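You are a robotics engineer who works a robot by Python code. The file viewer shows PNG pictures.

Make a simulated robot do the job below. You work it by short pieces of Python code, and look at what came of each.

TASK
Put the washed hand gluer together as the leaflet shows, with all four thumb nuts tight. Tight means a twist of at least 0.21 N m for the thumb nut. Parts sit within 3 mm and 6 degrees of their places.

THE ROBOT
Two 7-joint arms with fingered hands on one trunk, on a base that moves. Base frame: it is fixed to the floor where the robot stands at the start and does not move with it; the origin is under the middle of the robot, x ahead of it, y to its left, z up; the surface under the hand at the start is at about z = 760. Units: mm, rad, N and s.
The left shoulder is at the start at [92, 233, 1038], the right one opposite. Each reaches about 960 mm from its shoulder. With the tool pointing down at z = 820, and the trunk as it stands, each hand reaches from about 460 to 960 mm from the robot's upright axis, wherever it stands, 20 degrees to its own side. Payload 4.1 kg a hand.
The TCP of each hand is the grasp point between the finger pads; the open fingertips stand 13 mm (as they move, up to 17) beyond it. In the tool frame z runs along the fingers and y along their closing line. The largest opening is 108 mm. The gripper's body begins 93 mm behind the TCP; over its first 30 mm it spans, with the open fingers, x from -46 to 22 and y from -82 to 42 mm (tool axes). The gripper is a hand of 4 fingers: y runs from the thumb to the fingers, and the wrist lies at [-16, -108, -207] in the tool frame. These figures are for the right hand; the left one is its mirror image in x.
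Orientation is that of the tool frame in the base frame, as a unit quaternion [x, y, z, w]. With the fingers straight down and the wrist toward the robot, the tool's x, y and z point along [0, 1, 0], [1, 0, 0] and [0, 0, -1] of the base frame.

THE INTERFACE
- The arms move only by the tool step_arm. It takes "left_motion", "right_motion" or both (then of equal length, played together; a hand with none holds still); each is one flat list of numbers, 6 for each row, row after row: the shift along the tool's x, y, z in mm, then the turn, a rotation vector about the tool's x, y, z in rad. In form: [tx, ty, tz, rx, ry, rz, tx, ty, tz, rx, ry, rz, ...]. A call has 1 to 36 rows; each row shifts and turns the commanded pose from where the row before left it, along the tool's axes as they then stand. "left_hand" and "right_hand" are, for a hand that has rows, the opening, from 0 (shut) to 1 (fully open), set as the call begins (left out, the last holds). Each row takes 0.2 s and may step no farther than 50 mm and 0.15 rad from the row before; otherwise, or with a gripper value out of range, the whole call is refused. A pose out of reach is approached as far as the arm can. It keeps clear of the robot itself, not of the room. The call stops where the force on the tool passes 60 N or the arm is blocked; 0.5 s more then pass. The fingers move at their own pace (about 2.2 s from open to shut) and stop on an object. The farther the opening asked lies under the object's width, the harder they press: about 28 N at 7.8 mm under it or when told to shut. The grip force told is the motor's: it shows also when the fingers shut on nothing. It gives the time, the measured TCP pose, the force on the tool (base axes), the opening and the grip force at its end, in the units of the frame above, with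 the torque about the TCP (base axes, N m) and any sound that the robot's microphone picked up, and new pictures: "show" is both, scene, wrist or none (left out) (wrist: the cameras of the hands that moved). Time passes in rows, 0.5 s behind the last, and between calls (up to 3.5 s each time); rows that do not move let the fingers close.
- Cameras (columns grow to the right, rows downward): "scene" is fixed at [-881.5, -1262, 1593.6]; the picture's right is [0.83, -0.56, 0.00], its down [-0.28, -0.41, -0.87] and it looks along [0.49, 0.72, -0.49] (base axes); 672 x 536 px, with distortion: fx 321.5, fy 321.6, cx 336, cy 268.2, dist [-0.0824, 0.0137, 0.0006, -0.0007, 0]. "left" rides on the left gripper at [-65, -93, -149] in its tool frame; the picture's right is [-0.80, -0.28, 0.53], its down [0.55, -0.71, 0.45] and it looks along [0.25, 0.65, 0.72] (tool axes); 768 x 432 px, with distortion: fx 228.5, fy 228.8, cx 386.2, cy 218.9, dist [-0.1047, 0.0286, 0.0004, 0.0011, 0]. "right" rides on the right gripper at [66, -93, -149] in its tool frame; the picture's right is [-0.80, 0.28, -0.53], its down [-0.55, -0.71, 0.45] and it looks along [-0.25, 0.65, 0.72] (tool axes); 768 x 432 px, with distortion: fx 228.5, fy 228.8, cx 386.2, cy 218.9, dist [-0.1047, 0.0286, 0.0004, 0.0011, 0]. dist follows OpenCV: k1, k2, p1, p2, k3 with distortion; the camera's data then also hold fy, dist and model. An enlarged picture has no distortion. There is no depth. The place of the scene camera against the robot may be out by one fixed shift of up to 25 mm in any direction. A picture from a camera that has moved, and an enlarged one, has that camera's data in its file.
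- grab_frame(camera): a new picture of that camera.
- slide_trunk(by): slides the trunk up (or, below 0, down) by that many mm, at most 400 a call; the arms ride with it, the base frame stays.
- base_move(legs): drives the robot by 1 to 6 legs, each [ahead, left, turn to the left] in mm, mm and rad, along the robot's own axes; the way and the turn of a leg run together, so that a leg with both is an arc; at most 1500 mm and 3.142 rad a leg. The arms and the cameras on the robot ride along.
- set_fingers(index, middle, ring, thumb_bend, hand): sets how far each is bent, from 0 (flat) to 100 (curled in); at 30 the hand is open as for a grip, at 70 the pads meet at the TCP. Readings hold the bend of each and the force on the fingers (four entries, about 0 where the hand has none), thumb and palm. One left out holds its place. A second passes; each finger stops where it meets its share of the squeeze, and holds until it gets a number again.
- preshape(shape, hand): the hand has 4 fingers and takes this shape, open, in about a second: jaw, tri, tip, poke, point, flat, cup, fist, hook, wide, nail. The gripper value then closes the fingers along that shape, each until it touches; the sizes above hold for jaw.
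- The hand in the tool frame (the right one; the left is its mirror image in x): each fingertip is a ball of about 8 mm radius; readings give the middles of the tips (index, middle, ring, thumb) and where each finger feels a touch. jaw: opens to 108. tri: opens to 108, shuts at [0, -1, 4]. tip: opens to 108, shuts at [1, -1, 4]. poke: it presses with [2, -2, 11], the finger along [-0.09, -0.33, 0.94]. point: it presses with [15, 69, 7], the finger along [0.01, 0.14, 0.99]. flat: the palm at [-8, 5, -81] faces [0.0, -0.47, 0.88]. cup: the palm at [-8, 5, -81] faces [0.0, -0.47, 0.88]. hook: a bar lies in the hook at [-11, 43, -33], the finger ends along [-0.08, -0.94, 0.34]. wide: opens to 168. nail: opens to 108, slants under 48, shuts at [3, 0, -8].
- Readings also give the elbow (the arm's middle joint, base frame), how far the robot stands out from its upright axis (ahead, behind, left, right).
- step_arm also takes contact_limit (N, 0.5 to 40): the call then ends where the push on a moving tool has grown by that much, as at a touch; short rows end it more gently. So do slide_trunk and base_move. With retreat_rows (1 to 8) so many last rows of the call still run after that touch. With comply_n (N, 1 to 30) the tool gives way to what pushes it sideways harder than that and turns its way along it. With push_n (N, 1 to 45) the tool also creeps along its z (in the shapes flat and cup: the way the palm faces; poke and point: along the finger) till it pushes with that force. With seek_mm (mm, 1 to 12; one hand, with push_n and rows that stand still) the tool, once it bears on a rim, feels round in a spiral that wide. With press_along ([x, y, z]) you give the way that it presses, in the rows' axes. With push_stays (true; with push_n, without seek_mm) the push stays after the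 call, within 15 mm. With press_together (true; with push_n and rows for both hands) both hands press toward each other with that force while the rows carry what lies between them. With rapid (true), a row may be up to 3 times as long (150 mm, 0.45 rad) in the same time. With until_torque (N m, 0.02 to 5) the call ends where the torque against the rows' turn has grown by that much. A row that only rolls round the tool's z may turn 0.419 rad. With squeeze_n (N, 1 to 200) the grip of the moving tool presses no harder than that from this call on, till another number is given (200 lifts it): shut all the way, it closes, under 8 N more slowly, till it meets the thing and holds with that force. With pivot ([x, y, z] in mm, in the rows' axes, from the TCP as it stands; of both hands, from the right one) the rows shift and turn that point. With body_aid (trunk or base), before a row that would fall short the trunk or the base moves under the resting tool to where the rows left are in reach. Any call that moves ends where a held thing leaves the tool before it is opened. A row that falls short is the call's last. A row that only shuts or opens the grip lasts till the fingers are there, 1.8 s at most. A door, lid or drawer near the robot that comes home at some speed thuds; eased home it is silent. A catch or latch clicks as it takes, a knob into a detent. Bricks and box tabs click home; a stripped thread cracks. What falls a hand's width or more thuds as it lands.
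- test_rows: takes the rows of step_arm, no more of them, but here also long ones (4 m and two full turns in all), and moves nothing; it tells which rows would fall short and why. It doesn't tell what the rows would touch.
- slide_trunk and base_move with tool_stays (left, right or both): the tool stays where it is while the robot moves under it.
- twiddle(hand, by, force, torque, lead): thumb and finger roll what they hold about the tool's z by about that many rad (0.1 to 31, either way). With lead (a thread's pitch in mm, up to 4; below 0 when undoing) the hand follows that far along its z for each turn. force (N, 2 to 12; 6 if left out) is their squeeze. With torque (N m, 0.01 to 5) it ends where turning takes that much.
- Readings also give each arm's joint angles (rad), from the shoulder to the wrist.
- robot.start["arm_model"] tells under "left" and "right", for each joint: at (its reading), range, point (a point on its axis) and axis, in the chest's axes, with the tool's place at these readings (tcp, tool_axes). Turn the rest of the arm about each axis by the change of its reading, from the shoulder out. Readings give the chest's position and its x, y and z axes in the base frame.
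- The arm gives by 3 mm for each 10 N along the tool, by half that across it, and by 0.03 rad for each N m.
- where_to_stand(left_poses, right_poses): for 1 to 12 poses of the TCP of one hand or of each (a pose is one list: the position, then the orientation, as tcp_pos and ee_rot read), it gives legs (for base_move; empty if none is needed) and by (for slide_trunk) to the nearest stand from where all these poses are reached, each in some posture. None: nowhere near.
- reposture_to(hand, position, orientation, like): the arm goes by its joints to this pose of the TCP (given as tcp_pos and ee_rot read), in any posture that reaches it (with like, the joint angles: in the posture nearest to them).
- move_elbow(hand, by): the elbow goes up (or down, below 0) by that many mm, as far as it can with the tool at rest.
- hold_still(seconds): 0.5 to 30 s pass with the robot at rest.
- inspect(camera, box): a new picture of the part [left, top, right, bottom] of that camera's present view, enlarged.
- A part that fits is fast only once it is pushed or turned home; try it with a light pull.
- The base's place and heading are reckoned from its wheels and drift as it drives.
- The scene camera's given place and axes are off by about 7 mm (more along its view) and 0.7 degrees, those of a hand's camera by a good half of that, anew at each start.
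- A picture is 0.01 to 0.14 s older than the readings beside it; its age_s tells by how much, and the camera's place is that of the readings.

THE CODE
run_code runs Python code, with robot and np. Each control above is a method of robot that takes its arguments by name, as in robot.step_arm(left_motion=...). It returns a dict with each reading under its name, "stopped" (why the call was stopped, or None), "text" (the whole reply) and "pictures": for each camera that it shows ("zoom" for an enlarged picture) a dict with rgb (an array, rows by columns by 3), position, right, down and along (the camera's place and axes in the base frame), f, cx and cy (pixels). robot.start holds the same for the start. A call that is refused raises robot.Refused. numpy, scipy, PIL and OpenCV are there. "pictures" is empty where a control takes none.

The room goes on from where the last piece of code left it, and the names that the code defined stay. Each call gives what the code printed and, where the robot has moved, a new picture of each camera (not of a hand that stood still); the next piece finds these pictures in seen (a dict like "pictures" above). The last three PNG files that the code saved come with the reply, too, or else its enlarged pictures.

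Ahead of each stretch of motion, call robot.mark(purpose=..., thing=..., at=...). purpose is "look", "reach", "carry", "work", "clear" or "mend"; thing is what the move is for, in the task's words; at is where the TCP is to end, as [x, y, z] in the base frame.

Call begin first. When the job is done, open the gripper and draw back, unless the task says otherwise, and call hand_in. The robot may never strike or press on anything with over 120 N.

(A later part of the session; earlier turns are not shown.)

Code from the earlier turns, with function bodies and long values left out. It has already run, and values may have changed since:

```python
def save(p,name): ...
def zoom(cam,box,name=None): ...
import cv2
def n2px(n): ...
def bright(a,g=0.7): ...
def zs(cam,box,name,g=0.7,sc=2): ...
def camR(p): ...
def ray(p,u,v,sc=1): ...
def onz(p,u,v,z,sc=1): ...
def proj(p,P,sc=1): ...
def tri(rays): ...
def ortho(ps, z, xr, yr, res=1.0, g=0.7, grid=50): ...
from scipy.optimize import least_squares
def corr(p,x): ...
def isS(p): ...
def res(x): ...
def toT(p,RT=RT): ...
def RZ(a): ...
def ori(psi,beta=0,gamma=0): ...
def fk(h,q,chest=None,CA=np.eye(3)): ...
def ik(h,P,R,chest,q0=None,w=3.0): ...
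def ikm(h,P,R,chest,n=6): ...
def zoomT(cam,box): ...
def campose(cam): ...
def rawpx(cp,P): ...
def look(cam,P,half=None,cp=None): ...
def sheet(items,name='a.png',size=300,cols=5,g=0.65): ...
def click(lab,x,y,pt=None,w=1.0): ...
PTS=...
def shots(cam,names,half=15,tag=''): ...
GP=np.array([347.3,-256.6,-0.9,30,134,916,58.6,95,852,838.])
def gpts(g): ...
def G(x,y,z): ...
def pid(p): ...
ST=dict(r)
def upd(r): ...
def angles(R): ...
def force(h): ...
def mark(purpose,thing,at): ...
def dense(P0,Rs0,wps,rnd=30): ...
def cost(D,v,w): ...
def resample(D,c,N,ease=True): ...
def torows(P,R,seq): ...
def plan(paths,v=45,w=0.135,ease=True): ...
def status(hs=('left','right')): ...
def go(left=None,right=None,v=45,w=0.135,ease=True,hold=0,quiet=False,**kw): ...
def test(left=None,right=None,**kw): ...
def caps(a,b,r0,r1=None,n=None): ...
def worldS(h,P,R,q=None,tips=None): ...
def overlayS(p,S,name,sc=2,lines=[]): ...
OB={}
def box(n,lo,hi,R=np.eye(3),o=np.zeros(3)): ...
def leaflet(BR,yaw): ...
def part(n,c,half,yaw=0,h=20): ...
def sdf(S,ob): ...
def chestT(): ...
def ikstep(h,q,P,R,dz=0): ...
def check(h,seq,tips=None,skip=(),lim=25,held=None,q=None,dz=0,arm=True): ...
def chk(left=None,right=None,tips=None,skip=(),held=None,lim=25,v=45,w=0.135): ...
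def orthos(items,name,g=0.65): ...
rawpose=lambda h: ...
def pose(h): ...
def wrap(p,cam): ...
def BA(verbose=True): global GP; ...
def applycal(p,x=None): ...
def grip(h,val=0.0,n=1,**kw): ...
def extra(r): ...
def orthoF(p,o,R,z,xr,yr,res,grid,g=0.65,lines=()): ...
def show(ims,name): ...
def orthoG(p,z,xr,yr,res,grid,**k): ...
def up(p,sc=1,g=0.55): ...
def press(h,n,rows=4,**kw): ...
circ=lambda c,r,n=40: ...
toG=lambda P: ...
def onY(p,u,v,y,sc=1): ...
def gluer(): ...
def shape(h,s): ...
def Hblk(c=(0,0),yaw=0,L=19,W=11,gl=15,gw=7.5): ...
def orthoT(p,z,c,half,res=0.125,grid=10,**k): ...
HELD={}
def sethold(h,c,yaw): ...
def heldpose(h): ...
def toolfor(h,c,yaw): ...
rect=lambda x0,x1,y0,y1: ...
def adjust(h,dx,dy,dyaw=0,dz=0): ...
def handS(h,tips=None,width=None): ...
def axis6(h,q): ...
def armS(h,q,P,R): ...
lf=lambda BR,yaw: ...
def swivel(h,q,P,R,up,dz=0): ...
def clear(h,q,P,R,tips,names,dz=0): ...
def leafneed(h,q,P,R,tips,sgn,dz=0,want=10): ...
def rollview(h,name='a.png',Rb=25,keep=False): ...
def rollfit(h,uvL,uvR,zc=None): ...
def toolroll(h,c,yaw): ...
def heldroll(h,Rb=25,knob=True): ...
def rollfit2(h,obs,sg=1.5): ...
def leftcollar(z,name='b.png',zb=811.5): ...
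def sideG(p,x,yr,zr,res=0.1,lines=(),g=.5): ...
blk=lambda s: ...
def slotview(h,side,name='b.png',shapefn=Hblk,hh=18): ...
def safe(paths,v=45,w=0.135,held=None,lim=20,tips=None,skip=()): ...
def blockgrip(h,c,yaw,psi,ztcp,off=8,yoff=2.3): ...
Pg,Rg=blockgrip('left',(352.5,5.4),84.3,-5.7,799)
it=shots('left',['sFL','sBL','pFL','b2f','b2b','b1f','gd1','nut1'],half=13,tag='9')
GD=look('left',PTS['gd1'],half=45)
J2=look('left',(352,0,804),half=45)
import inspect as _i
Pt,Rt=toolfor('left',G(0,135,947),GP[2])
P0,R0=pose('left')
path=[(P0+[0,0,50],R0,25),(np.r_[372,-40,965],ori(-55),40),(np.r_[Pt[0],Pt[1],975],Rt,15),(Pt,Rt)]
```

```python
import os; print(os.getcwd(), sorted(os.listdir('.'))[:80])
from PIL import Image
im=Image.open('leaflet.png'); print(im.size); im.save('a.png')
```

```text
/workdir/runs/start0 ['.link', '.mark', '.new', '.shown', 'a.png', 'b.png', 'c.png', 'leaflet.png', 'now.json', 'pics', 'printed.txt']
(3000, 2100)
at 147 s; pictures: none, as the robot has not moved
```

View /workdir/runs/start0/leaflet.png

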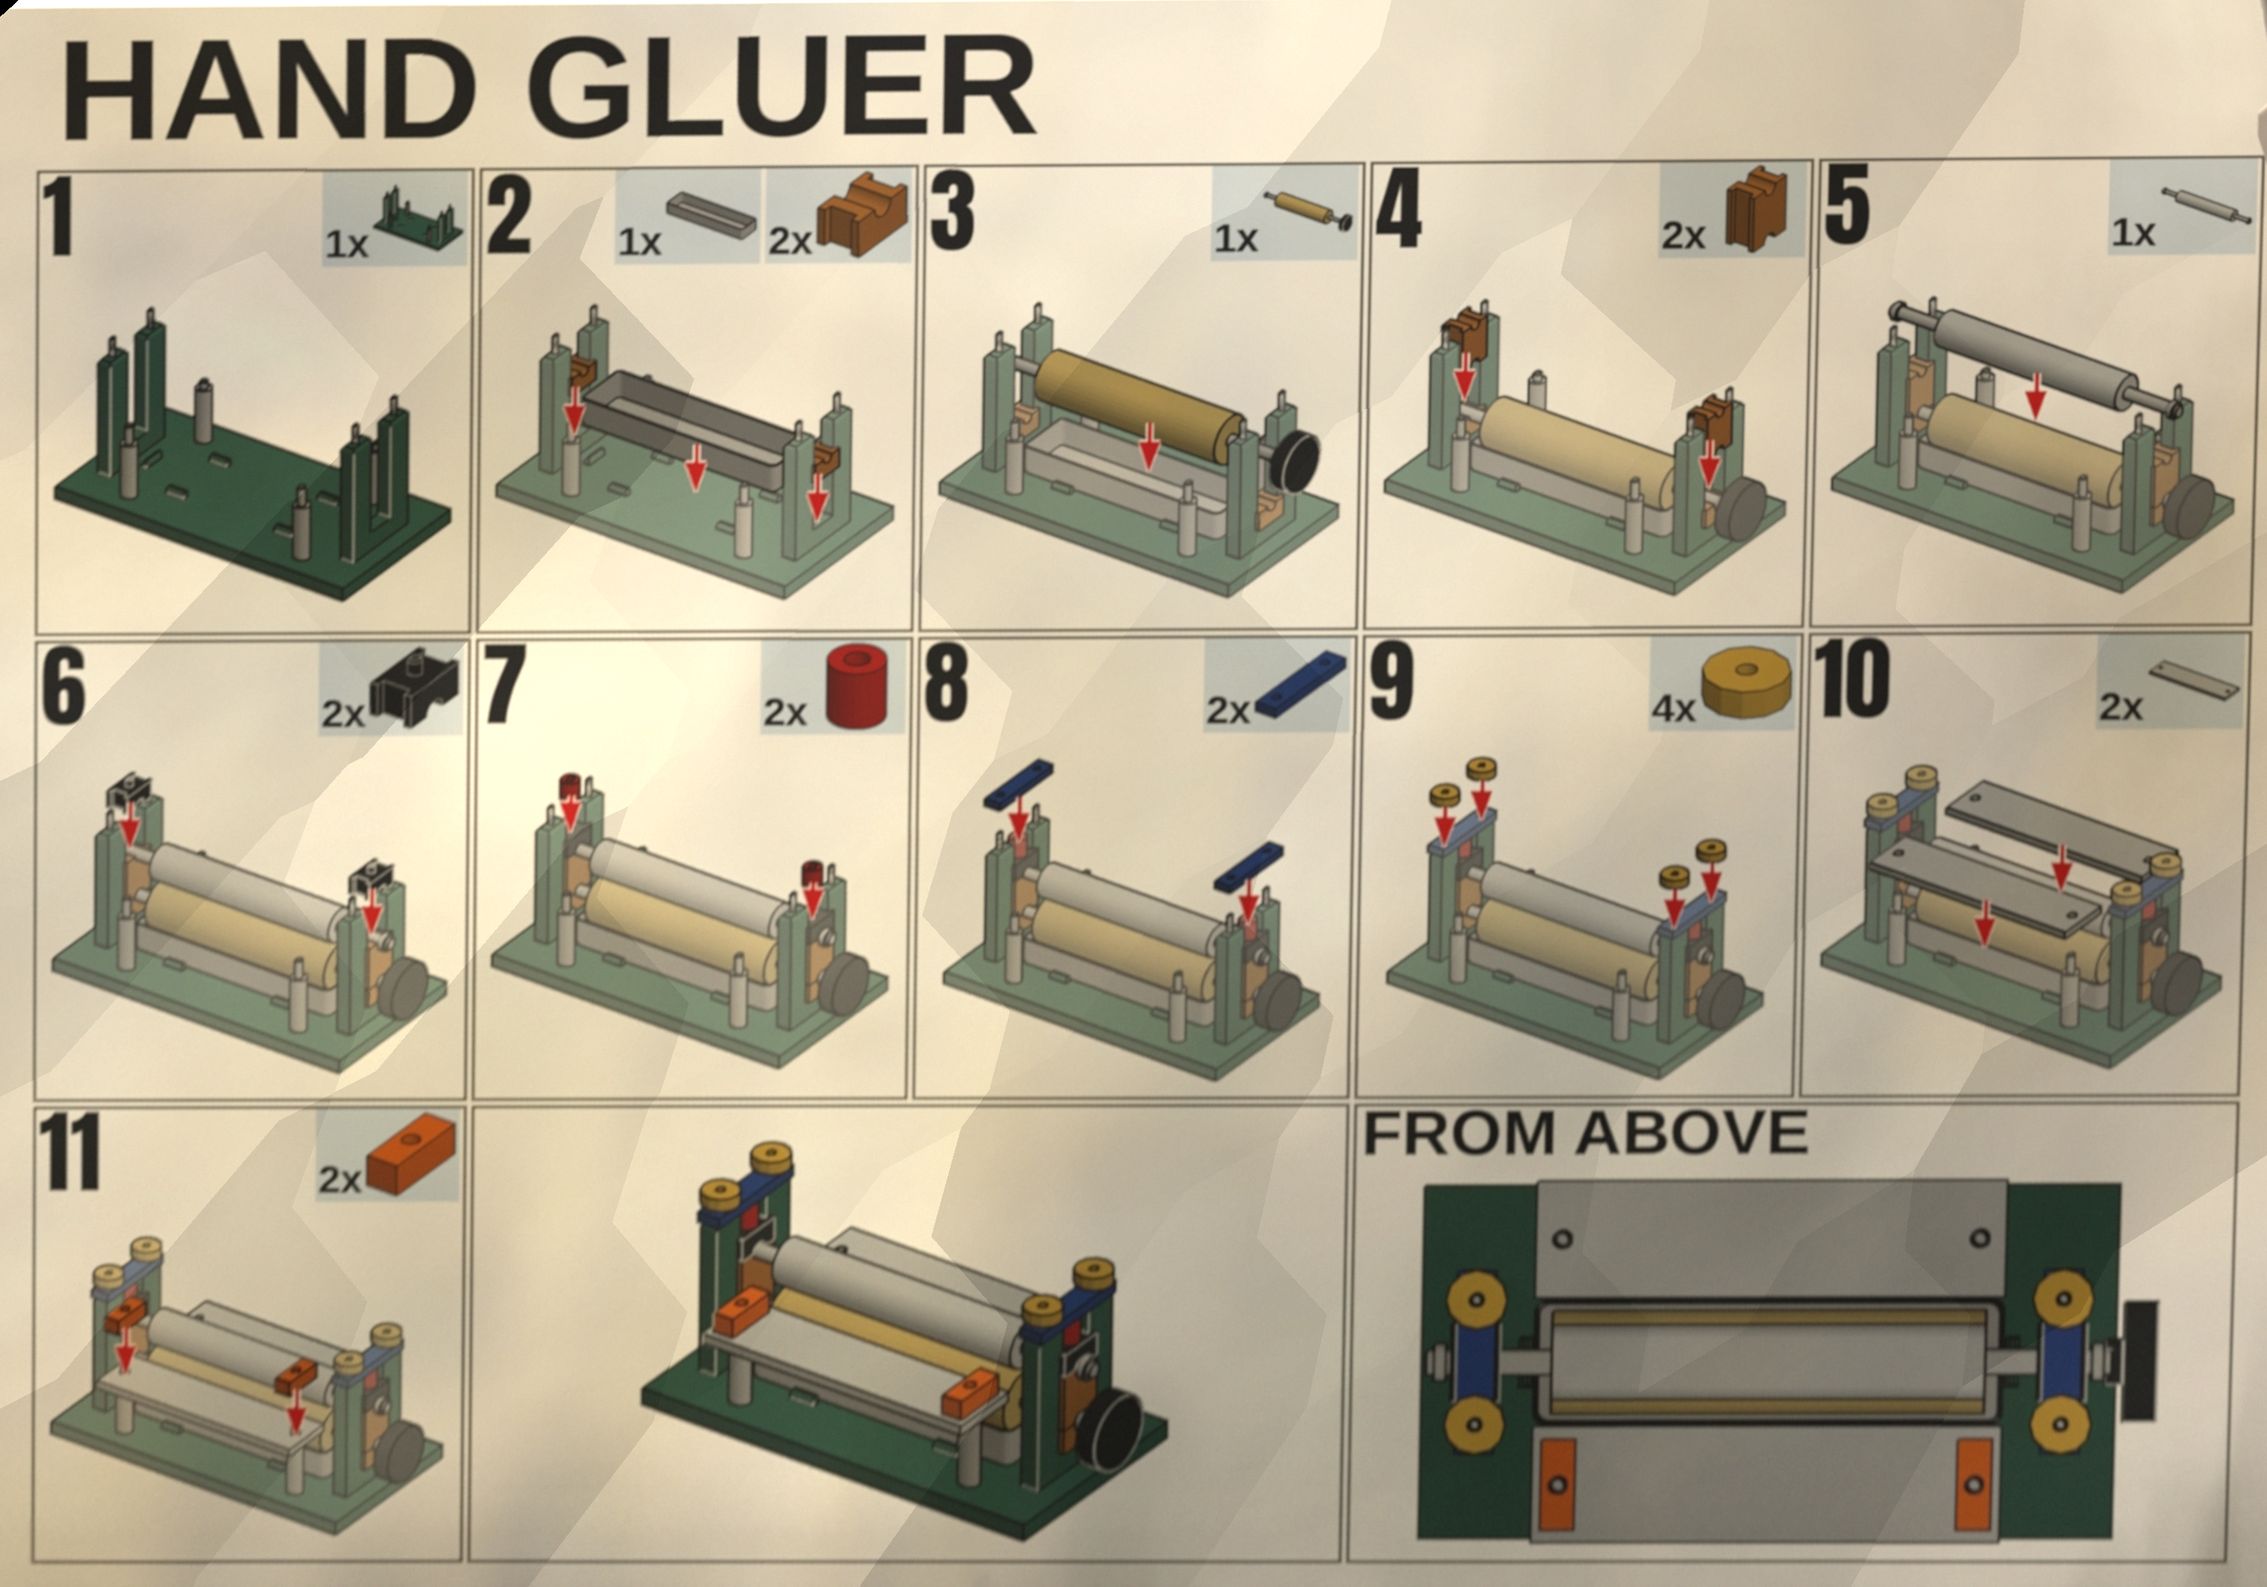

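```python
mark('carry','middle block',Pt)
go(left=path)
p=slotview('left',1,hh=44)
```

```text
left P [ 337.25 -123.88  942.49] ang [-85.63  -0.29   0.16] F [ 0.38  0.91 -2.9 ] M [0.01 0.04 0.03] w 14.8 grip 18.1 ff [9.9, 3.8, 3.6, 0.1, 17.8, 0.1] [[-9.1, 9.9, 4.9], [10.5, 9.1, 4.6], [27.1, 8.3, -0.8], [1.1, -14.4, 2.7]] 
   q [ 1.36  1.32 -1.38  2.33  1.85 -0.76 -0.44] elbow [ 175.  265. 1235.] chest z 1163.1
held in G [  1.31 135.27 947.39] yaw 0.13 tilt [ 0.15 -0.25]
at 150 s; pictures: scene, left, b.png
```

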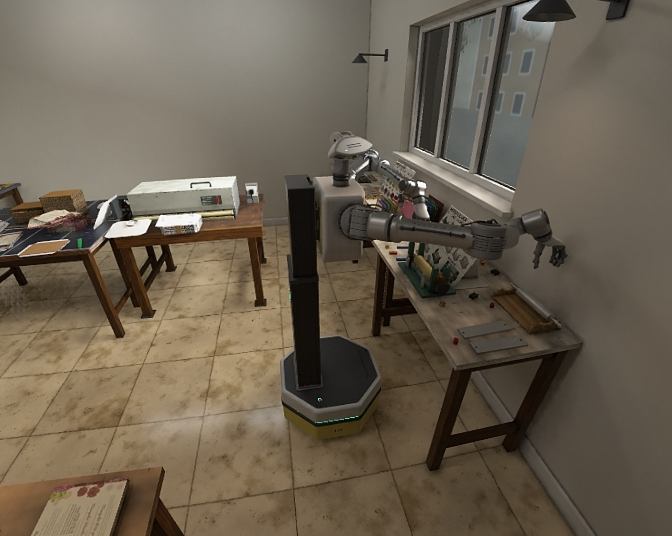

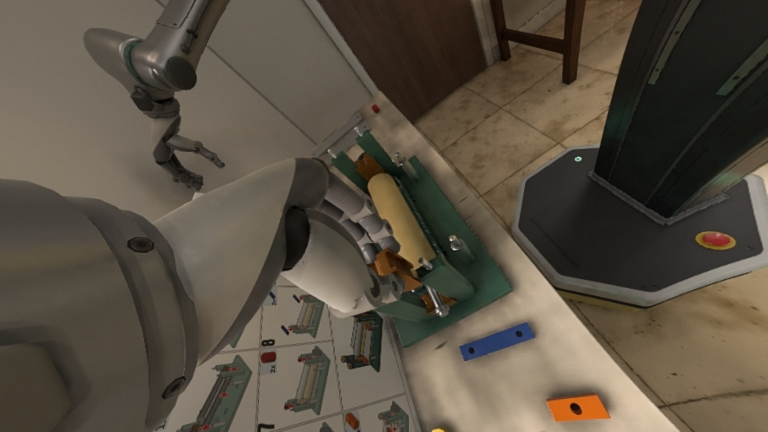

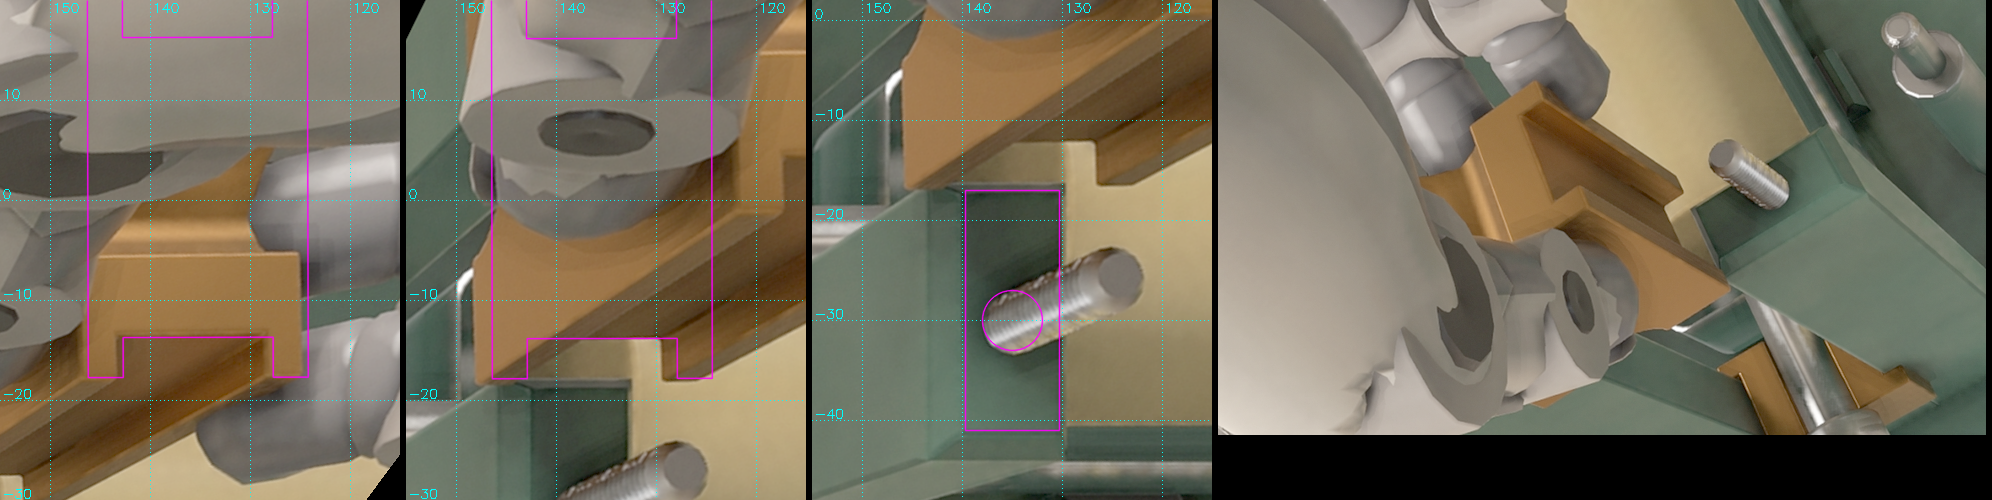

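```python
R0=np.array([[0,1,0],[1,0,0],[0,0,-1.]])
print(angles(pose('left')[1]))
Pa,Ra=adjust('left',-1.3,-1.4,-0.1)
pth=[(Pa+[0,0,-3],Ra),(np.r_[Pa[0],Pa[1],848],Ra)]
mark('carry','middle block',np.r_[Pa[0],Pa[1],853])
r=go(left=pth,v=4.8,ease=False,contact_limit=6)
```

```text
[-91.49  -0.17   0.13]
STOPPED stopped in row 20 (left hand): the force on the tool changed by as much as was asked; the commanded pose now lies on the row's line, as far along as the tool got
  >> stopped in row 20 (left hand): the force on the tool changed by as much as was asked; the commanded pose now lies on the row's line, as far along as the tool got
left P [ 337.31 -126.03  854.31] ang [-91.39  -0.12   0.09] F [-0.84  0.19 -1.5 ] M [ 0.03 -0.01  0.02] w 14.4 grip 18.5 ff [9.8, 4.0, 2.7, 0.0, 17.8, 0.0] [[-8.8, 9.0, 3.6], [9.2, 7.7, 3.2], [27.2, 7.9, -0.1], [1.3, -13.7, 3.2]] 
   q [ 1.23  1.24 -1.48  2.29  1.62 -0.65 -0.41] elbow [ 188.  260. 1185.] chest z 1163.2
at 155 s; pictures: scene, left
```

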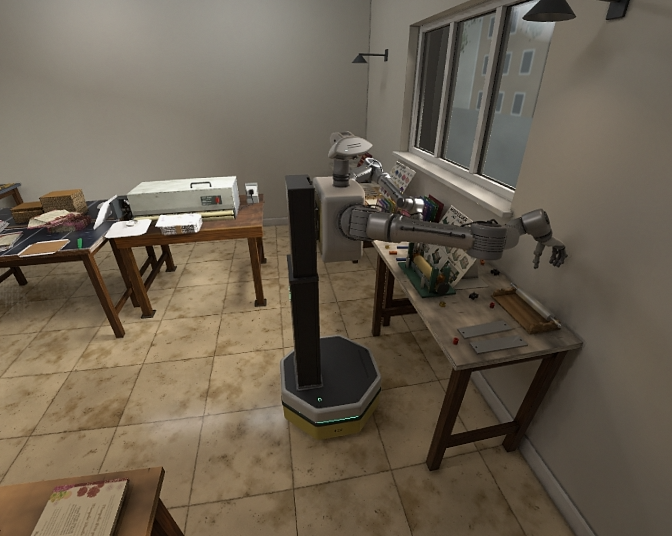

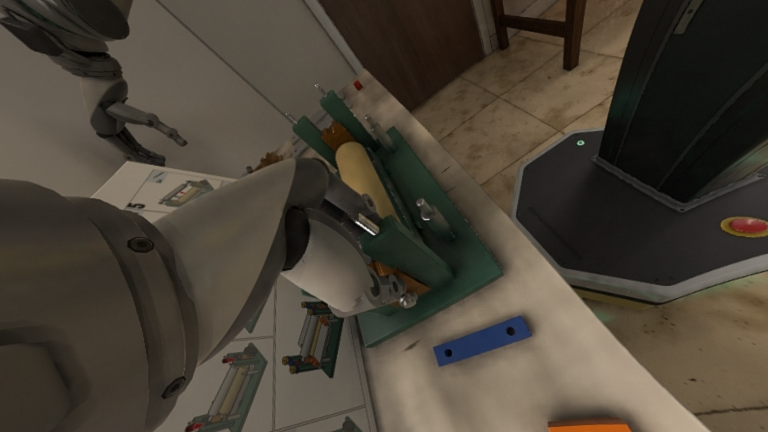

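```python
import time
mark('clear','middle block',pose('left')[0])
r=grip('left',0.30); HELD.pop('left',None)
for k in ['leaflet','lfoot','lstrut','lstrut2','rack','rackL','rackR','steel','bk2','gd2','wall','sill']: print(k,OB[k])
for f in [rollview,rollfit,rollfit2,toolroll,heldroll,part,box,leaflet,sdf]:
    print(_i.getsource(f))
```

```text
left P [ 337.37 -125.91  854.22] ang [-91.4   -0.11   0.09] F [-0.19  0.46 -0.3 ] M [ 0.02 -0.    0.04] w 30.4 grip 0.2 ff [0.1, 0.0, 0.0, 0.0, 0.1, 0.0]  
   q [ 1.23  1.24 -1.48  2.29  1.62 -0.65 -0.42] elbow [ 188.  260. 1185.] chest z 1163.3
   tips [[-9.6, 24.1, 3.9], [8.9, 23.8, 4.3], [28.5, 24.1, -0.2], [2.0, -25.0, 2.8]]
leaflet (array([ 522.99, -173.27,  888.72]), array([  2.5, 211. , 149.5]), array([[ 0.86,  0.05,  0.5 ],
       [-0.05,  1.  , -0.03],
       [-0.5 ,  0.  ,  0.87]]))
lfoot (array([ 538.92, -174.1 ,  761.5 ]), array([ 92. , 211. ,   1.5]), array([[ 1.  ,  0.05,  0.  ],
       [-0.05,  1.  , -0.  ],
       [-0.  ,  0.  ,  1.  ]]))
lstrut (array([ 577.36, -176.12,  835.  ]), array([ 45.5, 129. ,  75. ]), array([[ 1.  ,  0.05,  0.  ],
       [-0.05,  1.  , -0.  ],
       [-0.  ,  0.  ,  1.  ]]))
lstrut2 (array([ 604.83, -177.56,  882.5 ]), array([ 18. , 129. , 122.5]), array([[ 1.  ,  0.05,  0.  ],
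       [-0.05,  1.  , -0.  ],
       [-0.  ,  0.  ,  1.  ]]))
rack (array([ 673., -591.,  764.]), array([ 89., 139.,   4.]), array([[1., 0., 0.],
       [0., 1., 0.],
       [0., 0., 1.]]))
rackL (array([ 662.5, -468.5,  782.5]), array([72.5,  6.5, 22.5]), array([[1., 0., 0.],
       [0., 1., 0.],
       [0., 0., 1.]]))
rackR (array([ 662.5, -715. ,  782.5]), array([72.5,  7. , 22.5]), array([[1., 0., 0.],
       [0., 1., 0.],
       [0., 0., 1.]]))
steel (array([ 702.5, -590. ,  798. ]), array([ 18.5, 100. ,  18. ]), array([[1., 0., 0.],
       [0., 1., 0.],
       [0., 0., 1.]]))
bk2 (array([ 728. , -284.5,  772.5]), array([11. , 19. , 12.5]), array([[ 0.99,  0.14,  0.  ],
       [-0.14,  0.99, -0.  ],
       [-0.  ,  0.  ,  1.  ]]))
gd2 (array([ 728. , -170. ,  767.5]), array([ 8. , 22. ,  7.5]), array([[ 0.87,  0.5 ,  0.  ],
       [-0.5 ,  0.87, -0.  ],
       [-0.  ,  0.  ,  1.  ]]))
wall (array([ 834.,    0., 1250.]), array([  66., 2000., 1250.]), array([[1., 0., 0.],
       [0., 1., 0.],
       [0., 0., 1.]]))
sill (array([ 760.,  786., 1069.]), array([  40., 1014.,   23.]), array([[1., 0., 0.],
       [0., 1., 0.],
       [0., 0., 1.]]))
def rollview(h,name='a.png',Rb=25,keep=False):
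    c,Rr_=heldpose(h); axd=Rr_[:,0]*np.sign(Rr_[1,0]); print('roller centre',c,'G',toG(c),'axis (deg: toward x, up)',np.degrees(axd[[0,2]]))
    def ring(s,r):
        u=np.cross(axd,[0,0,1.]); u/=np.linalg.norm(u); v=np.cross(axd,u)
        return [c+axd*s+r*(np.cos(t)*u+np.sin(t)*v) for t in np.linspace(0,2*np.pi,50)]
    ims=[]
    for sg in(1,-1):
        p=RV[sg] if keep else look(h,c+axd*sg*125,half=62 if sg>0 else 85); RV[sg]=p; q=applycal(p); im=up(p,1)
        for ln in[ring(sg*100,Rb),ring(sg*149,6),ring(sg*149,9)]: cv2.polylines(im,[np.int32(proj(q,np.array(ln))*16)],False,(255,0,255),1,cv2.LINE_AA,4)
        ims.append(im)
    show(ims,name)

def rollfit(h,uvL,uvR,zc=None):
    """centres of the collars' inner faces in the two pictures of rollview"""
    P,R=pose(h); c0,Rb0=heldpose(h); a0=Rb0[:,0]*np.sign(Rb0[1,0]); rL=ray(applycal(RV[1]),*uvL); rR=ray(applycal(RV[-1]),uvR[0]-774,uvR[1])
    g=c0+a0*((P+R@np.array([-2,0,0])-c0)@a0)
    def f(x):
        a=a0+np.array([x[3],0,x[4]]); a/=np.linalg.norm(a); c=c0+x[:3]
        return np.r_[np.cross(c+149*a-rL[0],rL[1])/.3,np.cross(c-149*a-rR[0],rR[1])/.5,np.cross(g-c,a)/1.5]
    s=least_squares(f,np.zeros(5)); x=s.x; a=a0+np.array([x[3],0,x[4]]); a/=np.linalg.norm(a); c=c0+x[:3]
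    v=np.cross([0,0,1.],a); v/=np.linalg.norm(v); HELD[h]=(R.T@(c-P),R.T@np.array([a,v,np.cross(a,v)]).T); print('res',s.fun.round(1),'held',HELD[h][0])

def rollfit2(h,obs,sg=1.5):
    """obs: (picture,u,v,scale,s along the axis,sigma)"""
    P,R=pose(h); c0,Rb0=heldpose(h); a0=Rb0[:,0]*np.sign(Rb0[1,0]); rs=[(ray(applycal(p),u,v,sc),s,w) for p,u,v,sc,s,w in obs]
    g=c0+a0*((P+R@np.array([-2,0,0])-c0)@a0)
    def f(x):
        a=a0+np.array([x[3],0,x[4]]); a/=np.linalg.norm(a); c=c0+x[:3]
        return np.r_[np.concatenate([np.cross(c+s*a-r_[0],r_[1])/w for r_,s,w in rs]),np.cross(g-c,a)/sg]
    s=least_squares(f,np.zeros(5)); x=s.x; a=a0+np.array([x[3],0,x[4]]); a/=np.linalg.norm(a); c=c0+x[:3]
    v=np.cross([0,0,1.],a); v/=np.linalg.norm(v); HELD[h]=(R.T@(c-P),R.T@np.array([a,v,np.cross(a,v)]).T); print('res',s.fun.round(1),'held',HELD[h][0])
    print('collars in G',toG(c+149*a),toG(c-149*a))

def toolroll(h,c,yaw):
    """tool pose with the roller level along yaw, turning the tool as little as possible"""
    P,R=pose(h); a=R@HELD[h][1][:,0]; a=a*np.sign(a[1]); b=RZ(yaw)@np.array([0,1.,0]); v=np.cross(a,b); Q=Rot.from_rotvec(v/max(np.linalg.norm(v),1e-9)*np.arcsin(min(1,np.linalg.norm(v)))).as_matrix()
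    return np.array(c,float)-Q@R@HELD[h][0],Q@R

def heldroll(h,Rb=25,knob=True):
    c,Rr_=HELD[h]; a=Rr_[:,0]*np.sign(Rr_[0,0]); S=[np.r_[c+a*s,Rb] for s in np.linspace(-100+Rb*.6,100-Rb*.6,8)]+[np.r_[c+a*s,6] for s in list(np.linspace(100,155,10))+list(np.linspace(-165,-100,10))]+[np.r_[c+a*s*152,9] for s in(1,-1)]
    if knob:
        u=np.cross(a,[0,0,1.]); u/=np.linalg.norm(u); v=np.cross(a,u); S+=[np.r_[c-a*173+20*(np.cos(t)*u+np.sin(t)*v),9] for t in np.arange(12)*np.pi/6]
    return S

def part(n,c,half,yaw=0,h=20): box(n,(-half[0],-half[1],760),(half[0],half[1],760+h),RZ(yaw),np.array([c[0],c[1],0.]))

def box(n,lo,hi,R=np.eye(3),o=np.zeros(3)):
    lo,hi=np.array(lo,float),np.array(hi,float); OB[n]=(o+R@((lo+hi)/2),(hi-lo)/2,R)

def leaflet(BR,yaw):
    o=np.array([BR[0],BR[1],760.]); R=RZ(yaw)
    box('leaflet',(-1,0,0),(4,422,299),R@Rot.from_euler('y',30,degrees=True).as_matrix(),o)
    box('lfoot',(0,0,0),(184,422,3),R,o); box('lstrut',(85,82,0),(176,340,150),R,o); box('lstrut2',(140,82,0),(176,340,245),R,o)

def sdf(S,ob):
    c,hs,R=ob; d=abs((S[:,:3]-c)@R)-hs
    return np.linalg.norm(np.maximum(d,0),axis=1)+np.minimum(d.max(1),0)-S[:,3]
at 156 s; pictures: scene, left
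```

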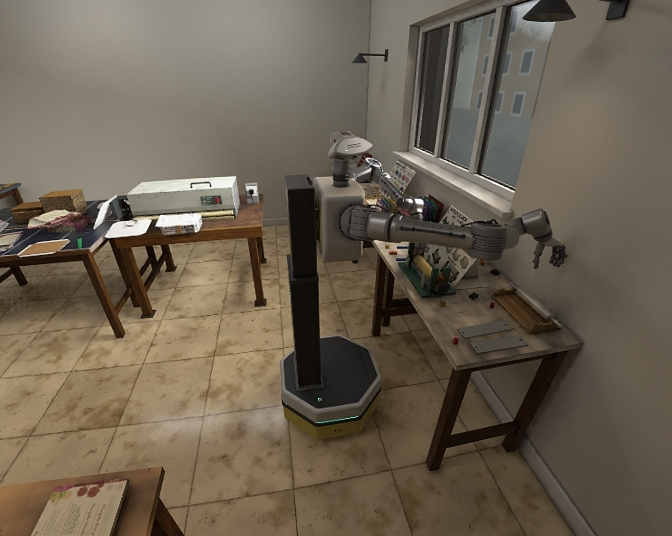

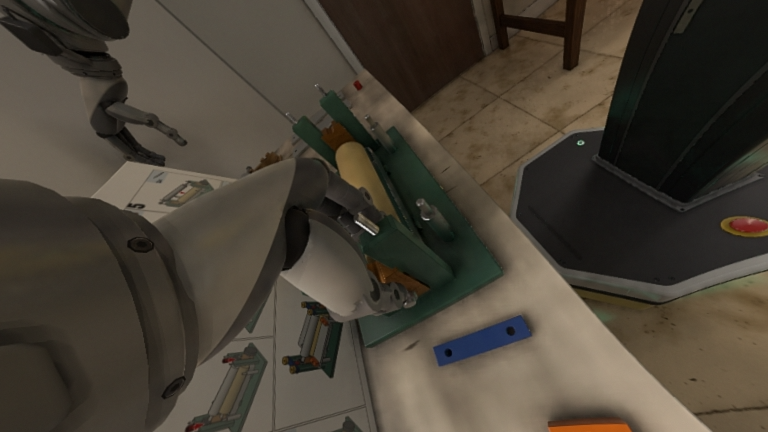

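```python
Pl,Rl=pose('left')
pl=[(Pl+[0,0,95],Rl,30),(np.r_[345,20,965],ori(-93))]
Rs=ori(-0.3,0,-5); Ps=np.array([702.5,-590,797.6])+Rs[:,0]*2+Rs[:,1]*2.5
print(Ps)
pr=[(Ps-Rs[:,2]*55,Rs)]
safe({'left':pl,'right':pr})
p=look('right',np.array([702.5,-590,797.6]),half=200)
q=applycal(p); im=up(p,1)
def ringw(c,r,axd=np.array([0,1.,0])):
    u=np.cross(axd,[0,0,1.]); u/=np.linalg.norm(u); v=np.cross(axd,u)
    return [c+r*(np.cos(t)*u+np.sin(t)*v) for t in np.linspace(0,2*np.pi,50)]
def drawl(p,lines,sc=1):
    q=applycal(p); im=up(p,sc)
    for ln in lines: cv2.polylines(im,[np.int32(((proj(q,np.array(ln))+.5)*sc-.5)*16)],False,(255,0,255),1,cv2.LINE_AA,4)
    return im
cs=np.array([702.5,-590,797.6]); ax=RZ(-0.3)@[0,1,0]
ims=[]
for sg in (1,-1):
    p=look('right',cs+ax*sg*120,half=60)
    ims.append(drawl(p,[ringw(cs+ax*sg*100,18),ringw(cs+ax*sg*147,9),ringw(cs+ax*sg*147,6)]))
show(ims,'a.png')
```

```text
[ 705.   -588.01  797.82]
left rows 7 ik err 0.4 end q [ 1.26  1.58 -1.24  2.15  2.23 -0.99 -0.97] 
   near: {'postFL': (8.5, 0, (2, -25, 4)), 'studFL': (17.3, 0, (-10, 24, 5)), 'postBL': (12.6, 0, (28, 24, 1)), 'studBL': (17.6, 1, (28, 24, 1)), 'glue': (16.1, 0, (9, 24, 6))}
right rows 7 ik err 0.2 end q [ 1.2   0.89 -1.43  1.28  0.9  -0.71  1.01] 
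   near: {'wall': (7.6, 6, (-11, 54, -38))}
at 156 s; pictures: scene, a.png
```

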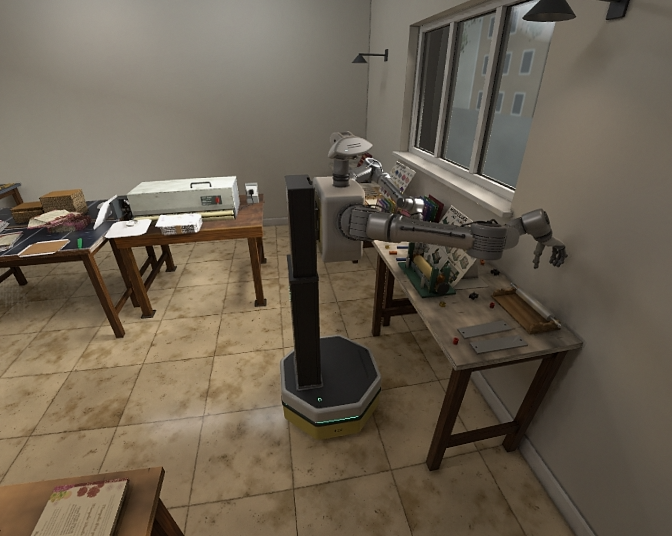

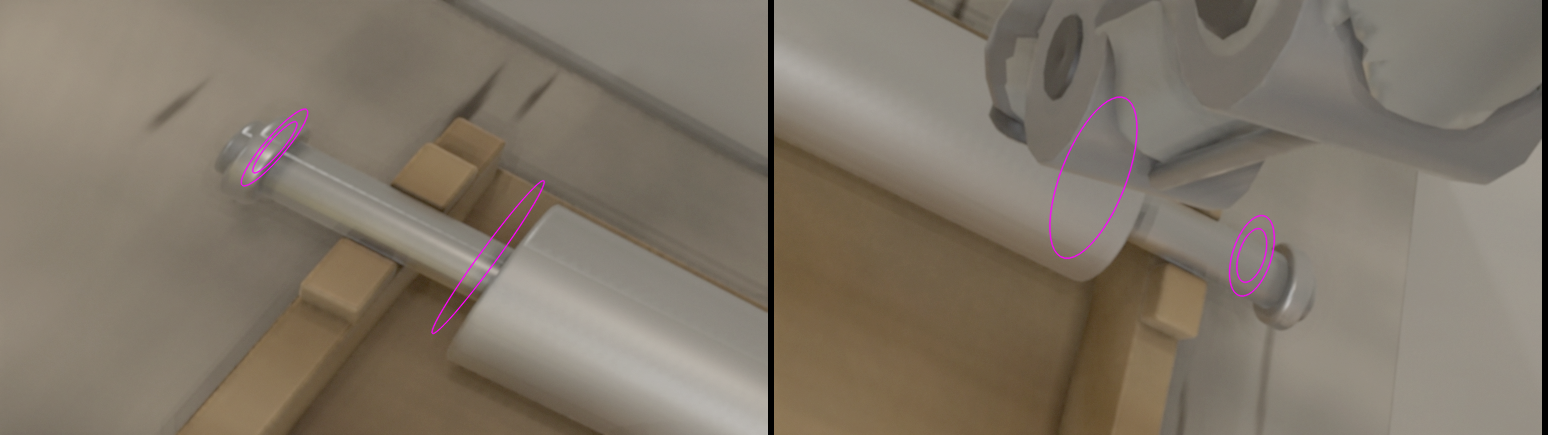

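```python
SR0=[look('right',cs+ax*sg*120,half=60) for sg in (1,-1)]
cs=np.array([702.5,-595,797.6]); Ps=cs+Rs[:,0]*2+Rs[:,1]*2.5
mark('reach','steel roller',Ps-Rs[:,2]*55)
go(left=pl,right=[(Ps-Rs[:,2]*55,Rs)],right_hand=0.52)
SR1=[look('right',cs+ax*sg*120,half=60) for sg in (1,-1)]
def steelov(cs,ax,hc=149,name='a.png'):
    ims=[]
    for SR in (SR0,SR1):
        for p,sg in zip(SR,(1,-1)):
            ims.append(drawl(p,[ringw(cs+ax*sg*100,18),ringw(cs+ax*sg*hc,9),ringw(cs+ax*sg*hc,6)]))
    Image.fromarray(np.vstack([np.hstack([i[:430,:768] for i in ims[:2]]),np.hstack([i[:430,:768] for i in ims[2:]])])).save(name)
try: steelov(cs,ax)
except Exception as e: print(e,[p['rgb'].shape for p in SR0+SR1])
```

```text
left P [343.48  21.34 964.92] ang [-93.15  -0.05   0.13] F [0.52 0.32 1.  ] M [-0.04 -0.01 -0.01] w 30.4 grip 0.1 ff [0.0, 0.1, 0.1, 0.0, 0.0, 0.0]  
   q [ 1.29  1.59 -1.28  2.15  2.25 -0.98 -0.99] elbow [  78.  307. 1256.] chest z 1162.8
right P [ 699.87 -591.12  853.71] ang [-0.5  -0.02 -5.23] F [ 0.35 -0.07  0.1 ] M [-0.01 -0.   -0.02] w 55.1 grip 0.0 ff [0.1, 0.0, 0.0, 0.0, 0.0, 0.0]  
   q [ 1.22  0.91 -1.45  1.31  0.89 -0.71  1.04] elbow [ 258. -731. 1126.] chest z 1162.8
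at 159 s; pictures: scene, right, left, a.png
```

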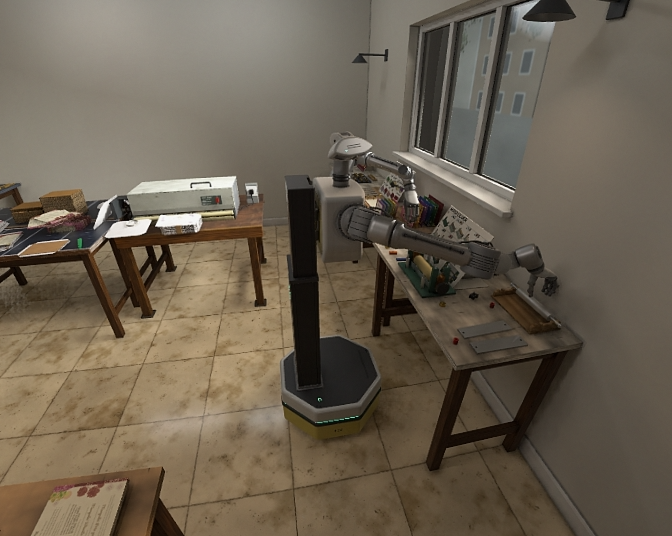

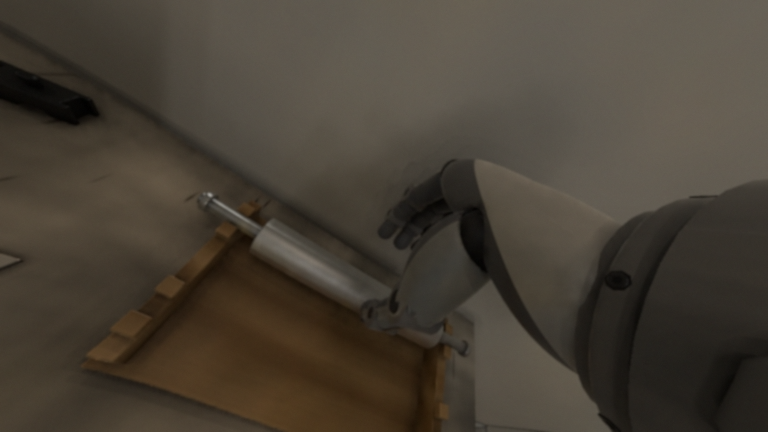

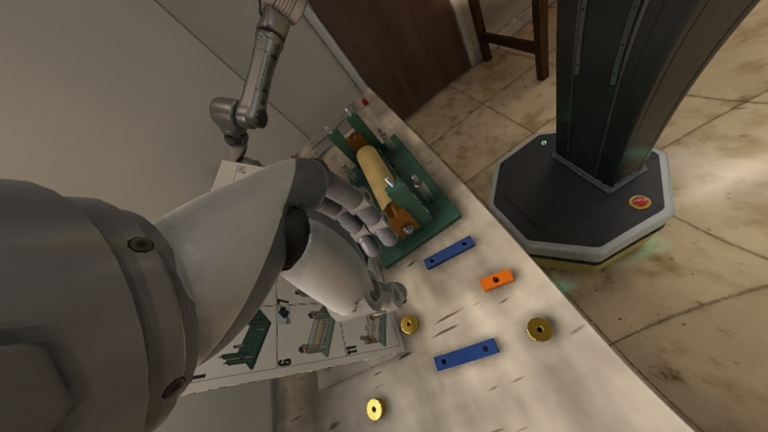

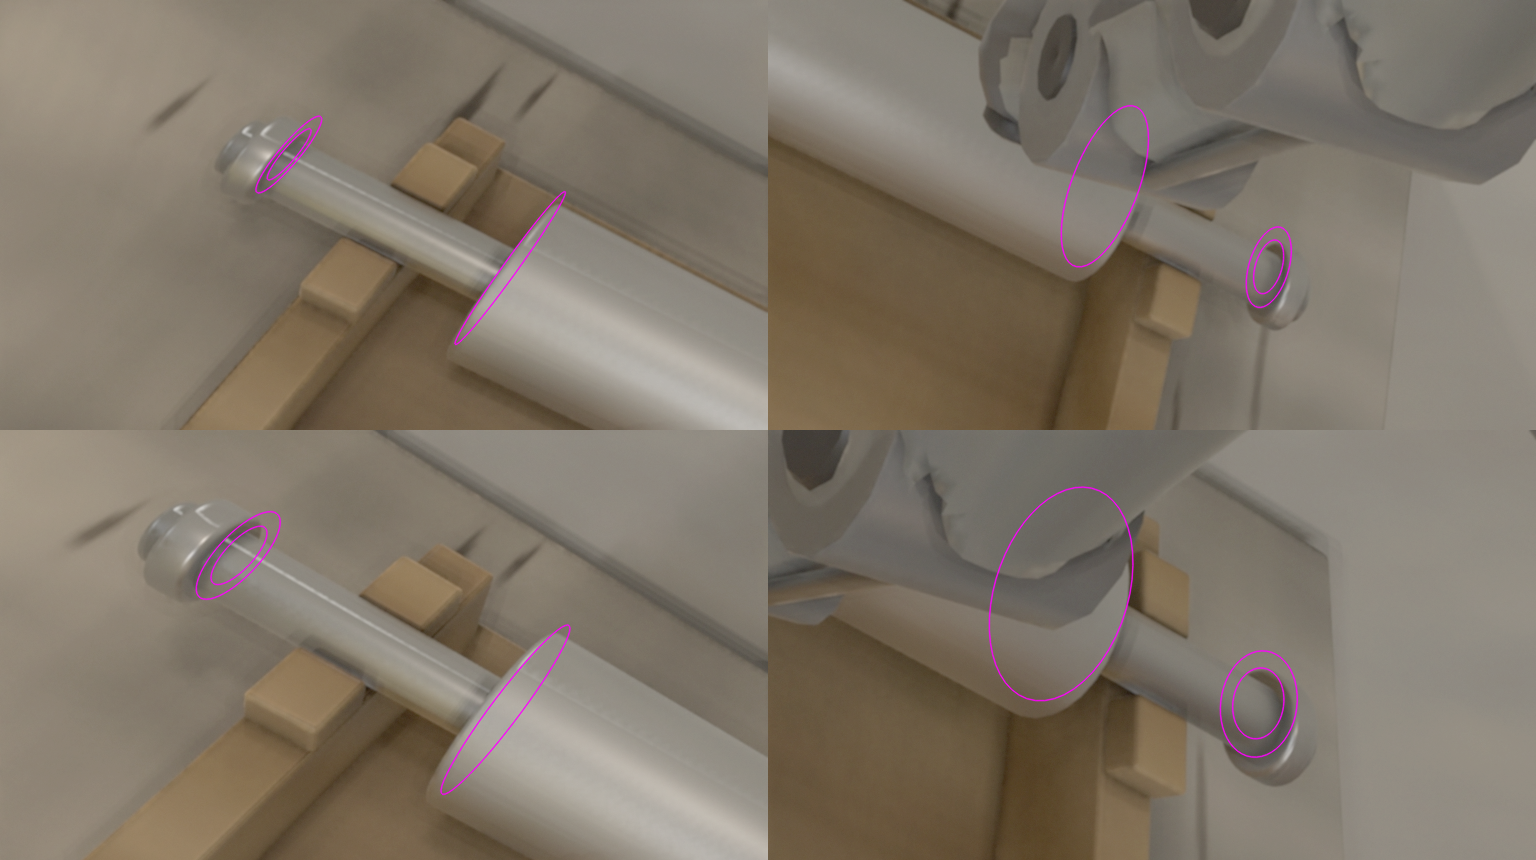

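```python
obs=[(SR0[0],279,163,'c',1),(SR0[0],503,277,'b',1),(SR0[1],1268-768,283,'c',-1),(SR1[0],222,555-430,'c',1),(SR1[0],495,715-430,'b',1),(SR1[1],1260-768,720-430,'c',-1)]
def f(x):
    c=x[:3]; a=RZ(x[3])@[0,1,0]; out=[]
    for p,u,v,k,s in obs:
        X=c+a*s*(x[4] if k=='c' else x[5]); out+=list((proj(applycal(p),X[None])[0]-[u,v])/3)
    return np.r_[out,(x[2]-797.6)/2,(x[5]-100)/1.]
s=least_squares(f,[702,-595,797.6,-.3,149,100]); print(s.x,s.fun.round(1))
cs=s.x[:3]; ax=RZ(s.x[3])@[0,1,0]; steelov(cs,ax,s.x[4])
```

```text
[ 699.34 -594.5   798.69   -0.46  149.1    99.9 ] [-0.9 -0.8 -0.4 -0.8 -0.4 -0.7  0.3  1.4  0.7 -0.1  0.3  0.6  0.5 -0.1]
at 159 s; pictures: a.png
```

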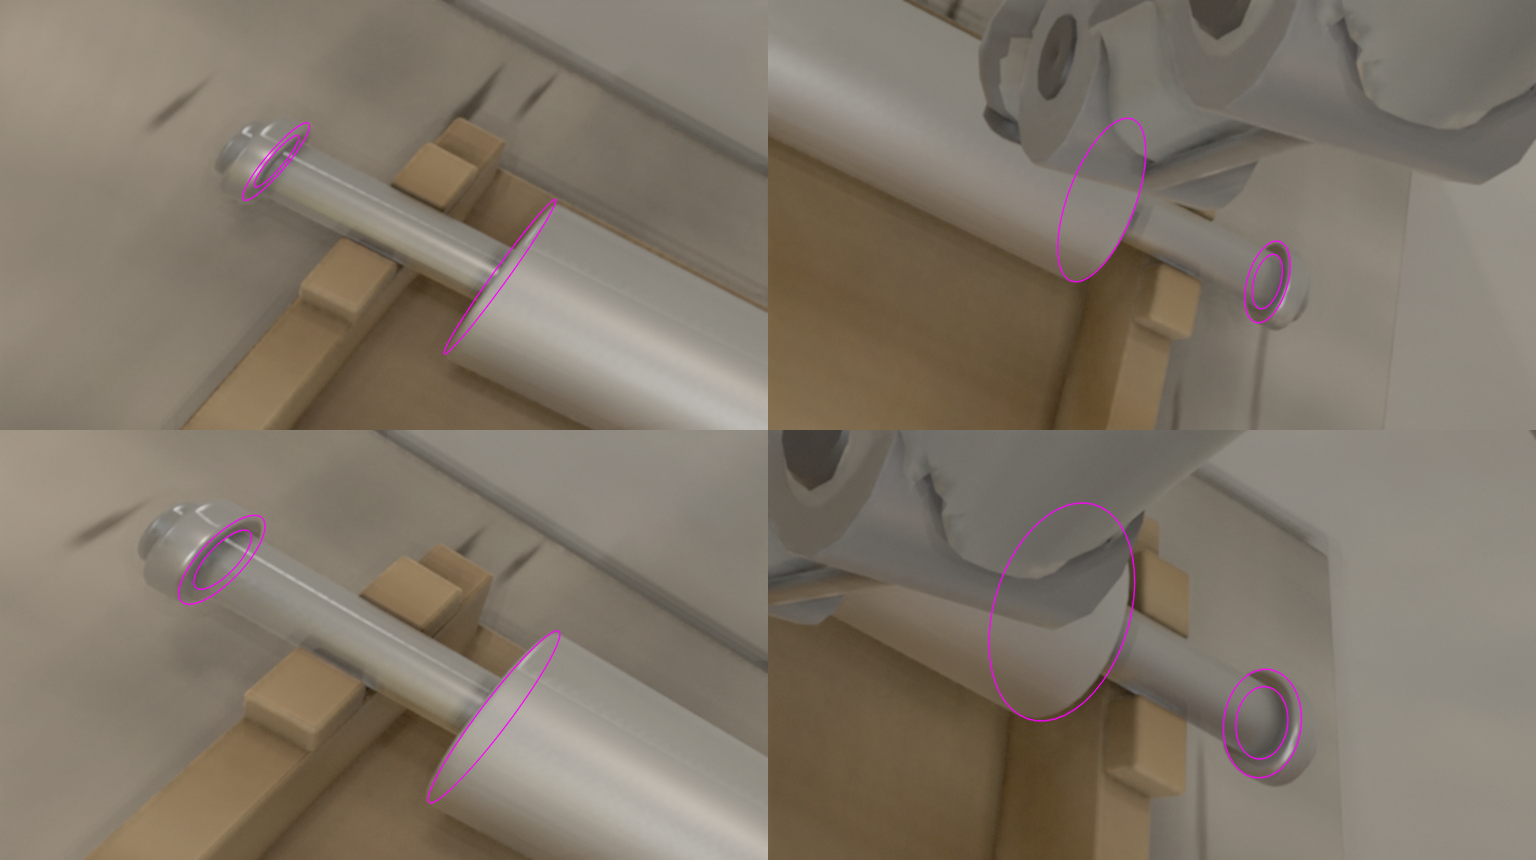

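```python
Rs=ori(-0.46,0,-5); Ps=cs+Rs[:,0]*2+Rs[:,1]*2.5+Rs[:,2]*2
mark('reach','steel roller',Ps)
go(right=[(Ps,Rs)],v=16,contact_limit=8)
r=grip('right',0.0,n=1,squeeze_n=60)
print(ST['right_fingertips'])
```

```text
right P [ 701.62 -593.16  797.16] ang [-0.38  0.12 -4.67] F [-0.01 -0.76 -0.4 ] M [ 0.01 -0.01  0.03] w 55.1 grip 0.0 ff [0.0, 0.0, 0.1, 0.0, 0.0, 0.1]  
   q [ 1.15  0.83 -1.45  1.19  0.85 -0.64  1.04] elbow [ 263. -713. 1090.] chest z 1162.8
right P [ 703.35 -593.72  794.89] ang [-0.33  0.06 -4.54] F [-1.24 -0.41 -1.5 ] M [ 0.04 -0.02  0.03] w 22.8 grip 28.3 ff [14.3, 7.4, 4.4, 0.1, 27.3, 0.0] [[9.2, 12.9, 3.2], [-9.8, 12.9, 1.7], [-28.2, 14.7, -1.1], [-1.7, -20.3, 1.2]] 
   q [ 1.15  0.83 -1.45  1.19  0.85 -0.64  1.03] elbow [ 263. -713. 1090.] chest z 1161.2
   tips [[8.5, 18.3, 4.1], [-9.6, 17.8, 3.8], [-27.7, 19.8, 0.8], [-2.1, -25.0, 3.2]]
[[8.5, 18.3, 4.1], [-9.6, 17.8, 3.8], [-27.7, 19.8, 0.8], [-2.1, -25.0, 3.2]]
at 164 s; pictures: scene, right
```

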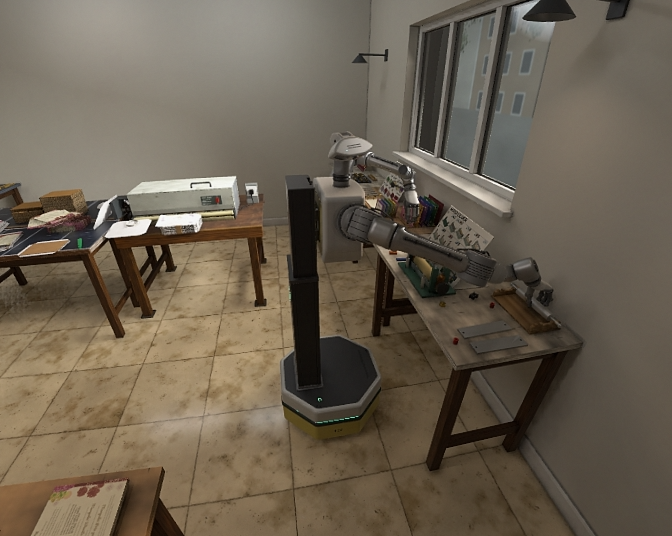

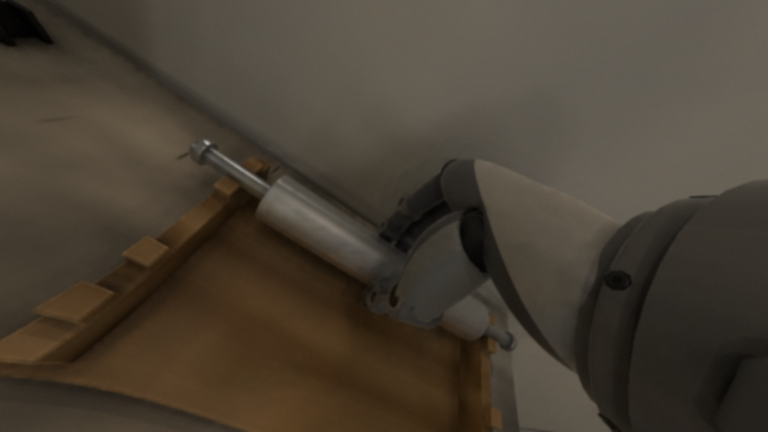

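```python
sethold('right',cs,90-0.46); OB.pop('steel',None)
P,R=pose('right')
mark('carry','steel roller',P+[-6,0,50])
go(right=[(P+[0,0,25],R,10),(P+[-8,0,55],R)],v=14)
rollview('right',Rb=18)
```

```text
held at [-0.8  -3.69 -4.11]
right P [ 694.66 -594.7   851.33] ang [-0.42  0.12 -4.64] F [ 0.38 -0.39 -7.7 ] M [-0.03 -0.    0.01] w 22.2 grip 27.6 ff [14.4, 7.2, 4.6, 0.0, 26.3, 0.1] [[9.0, 13.1, 3.0], [-10.2, 13.1, 2.5], [-28.3, 14.7, -1.7], [-2.1, -19.8, 1.2]] 
   q [ 1.22  0.93 -1.45  1.33  0.89 -0.72  1.04] elbow [ 256. -736. 1125.] chest z 1162.2
roller centre [ 690.65 -595.47  855.13] G [ 347.24 -336.38  855.13] axis (deg: toward x, up) [0.55 0.07]
at 167 s; pictures: scene, right, a.png
```

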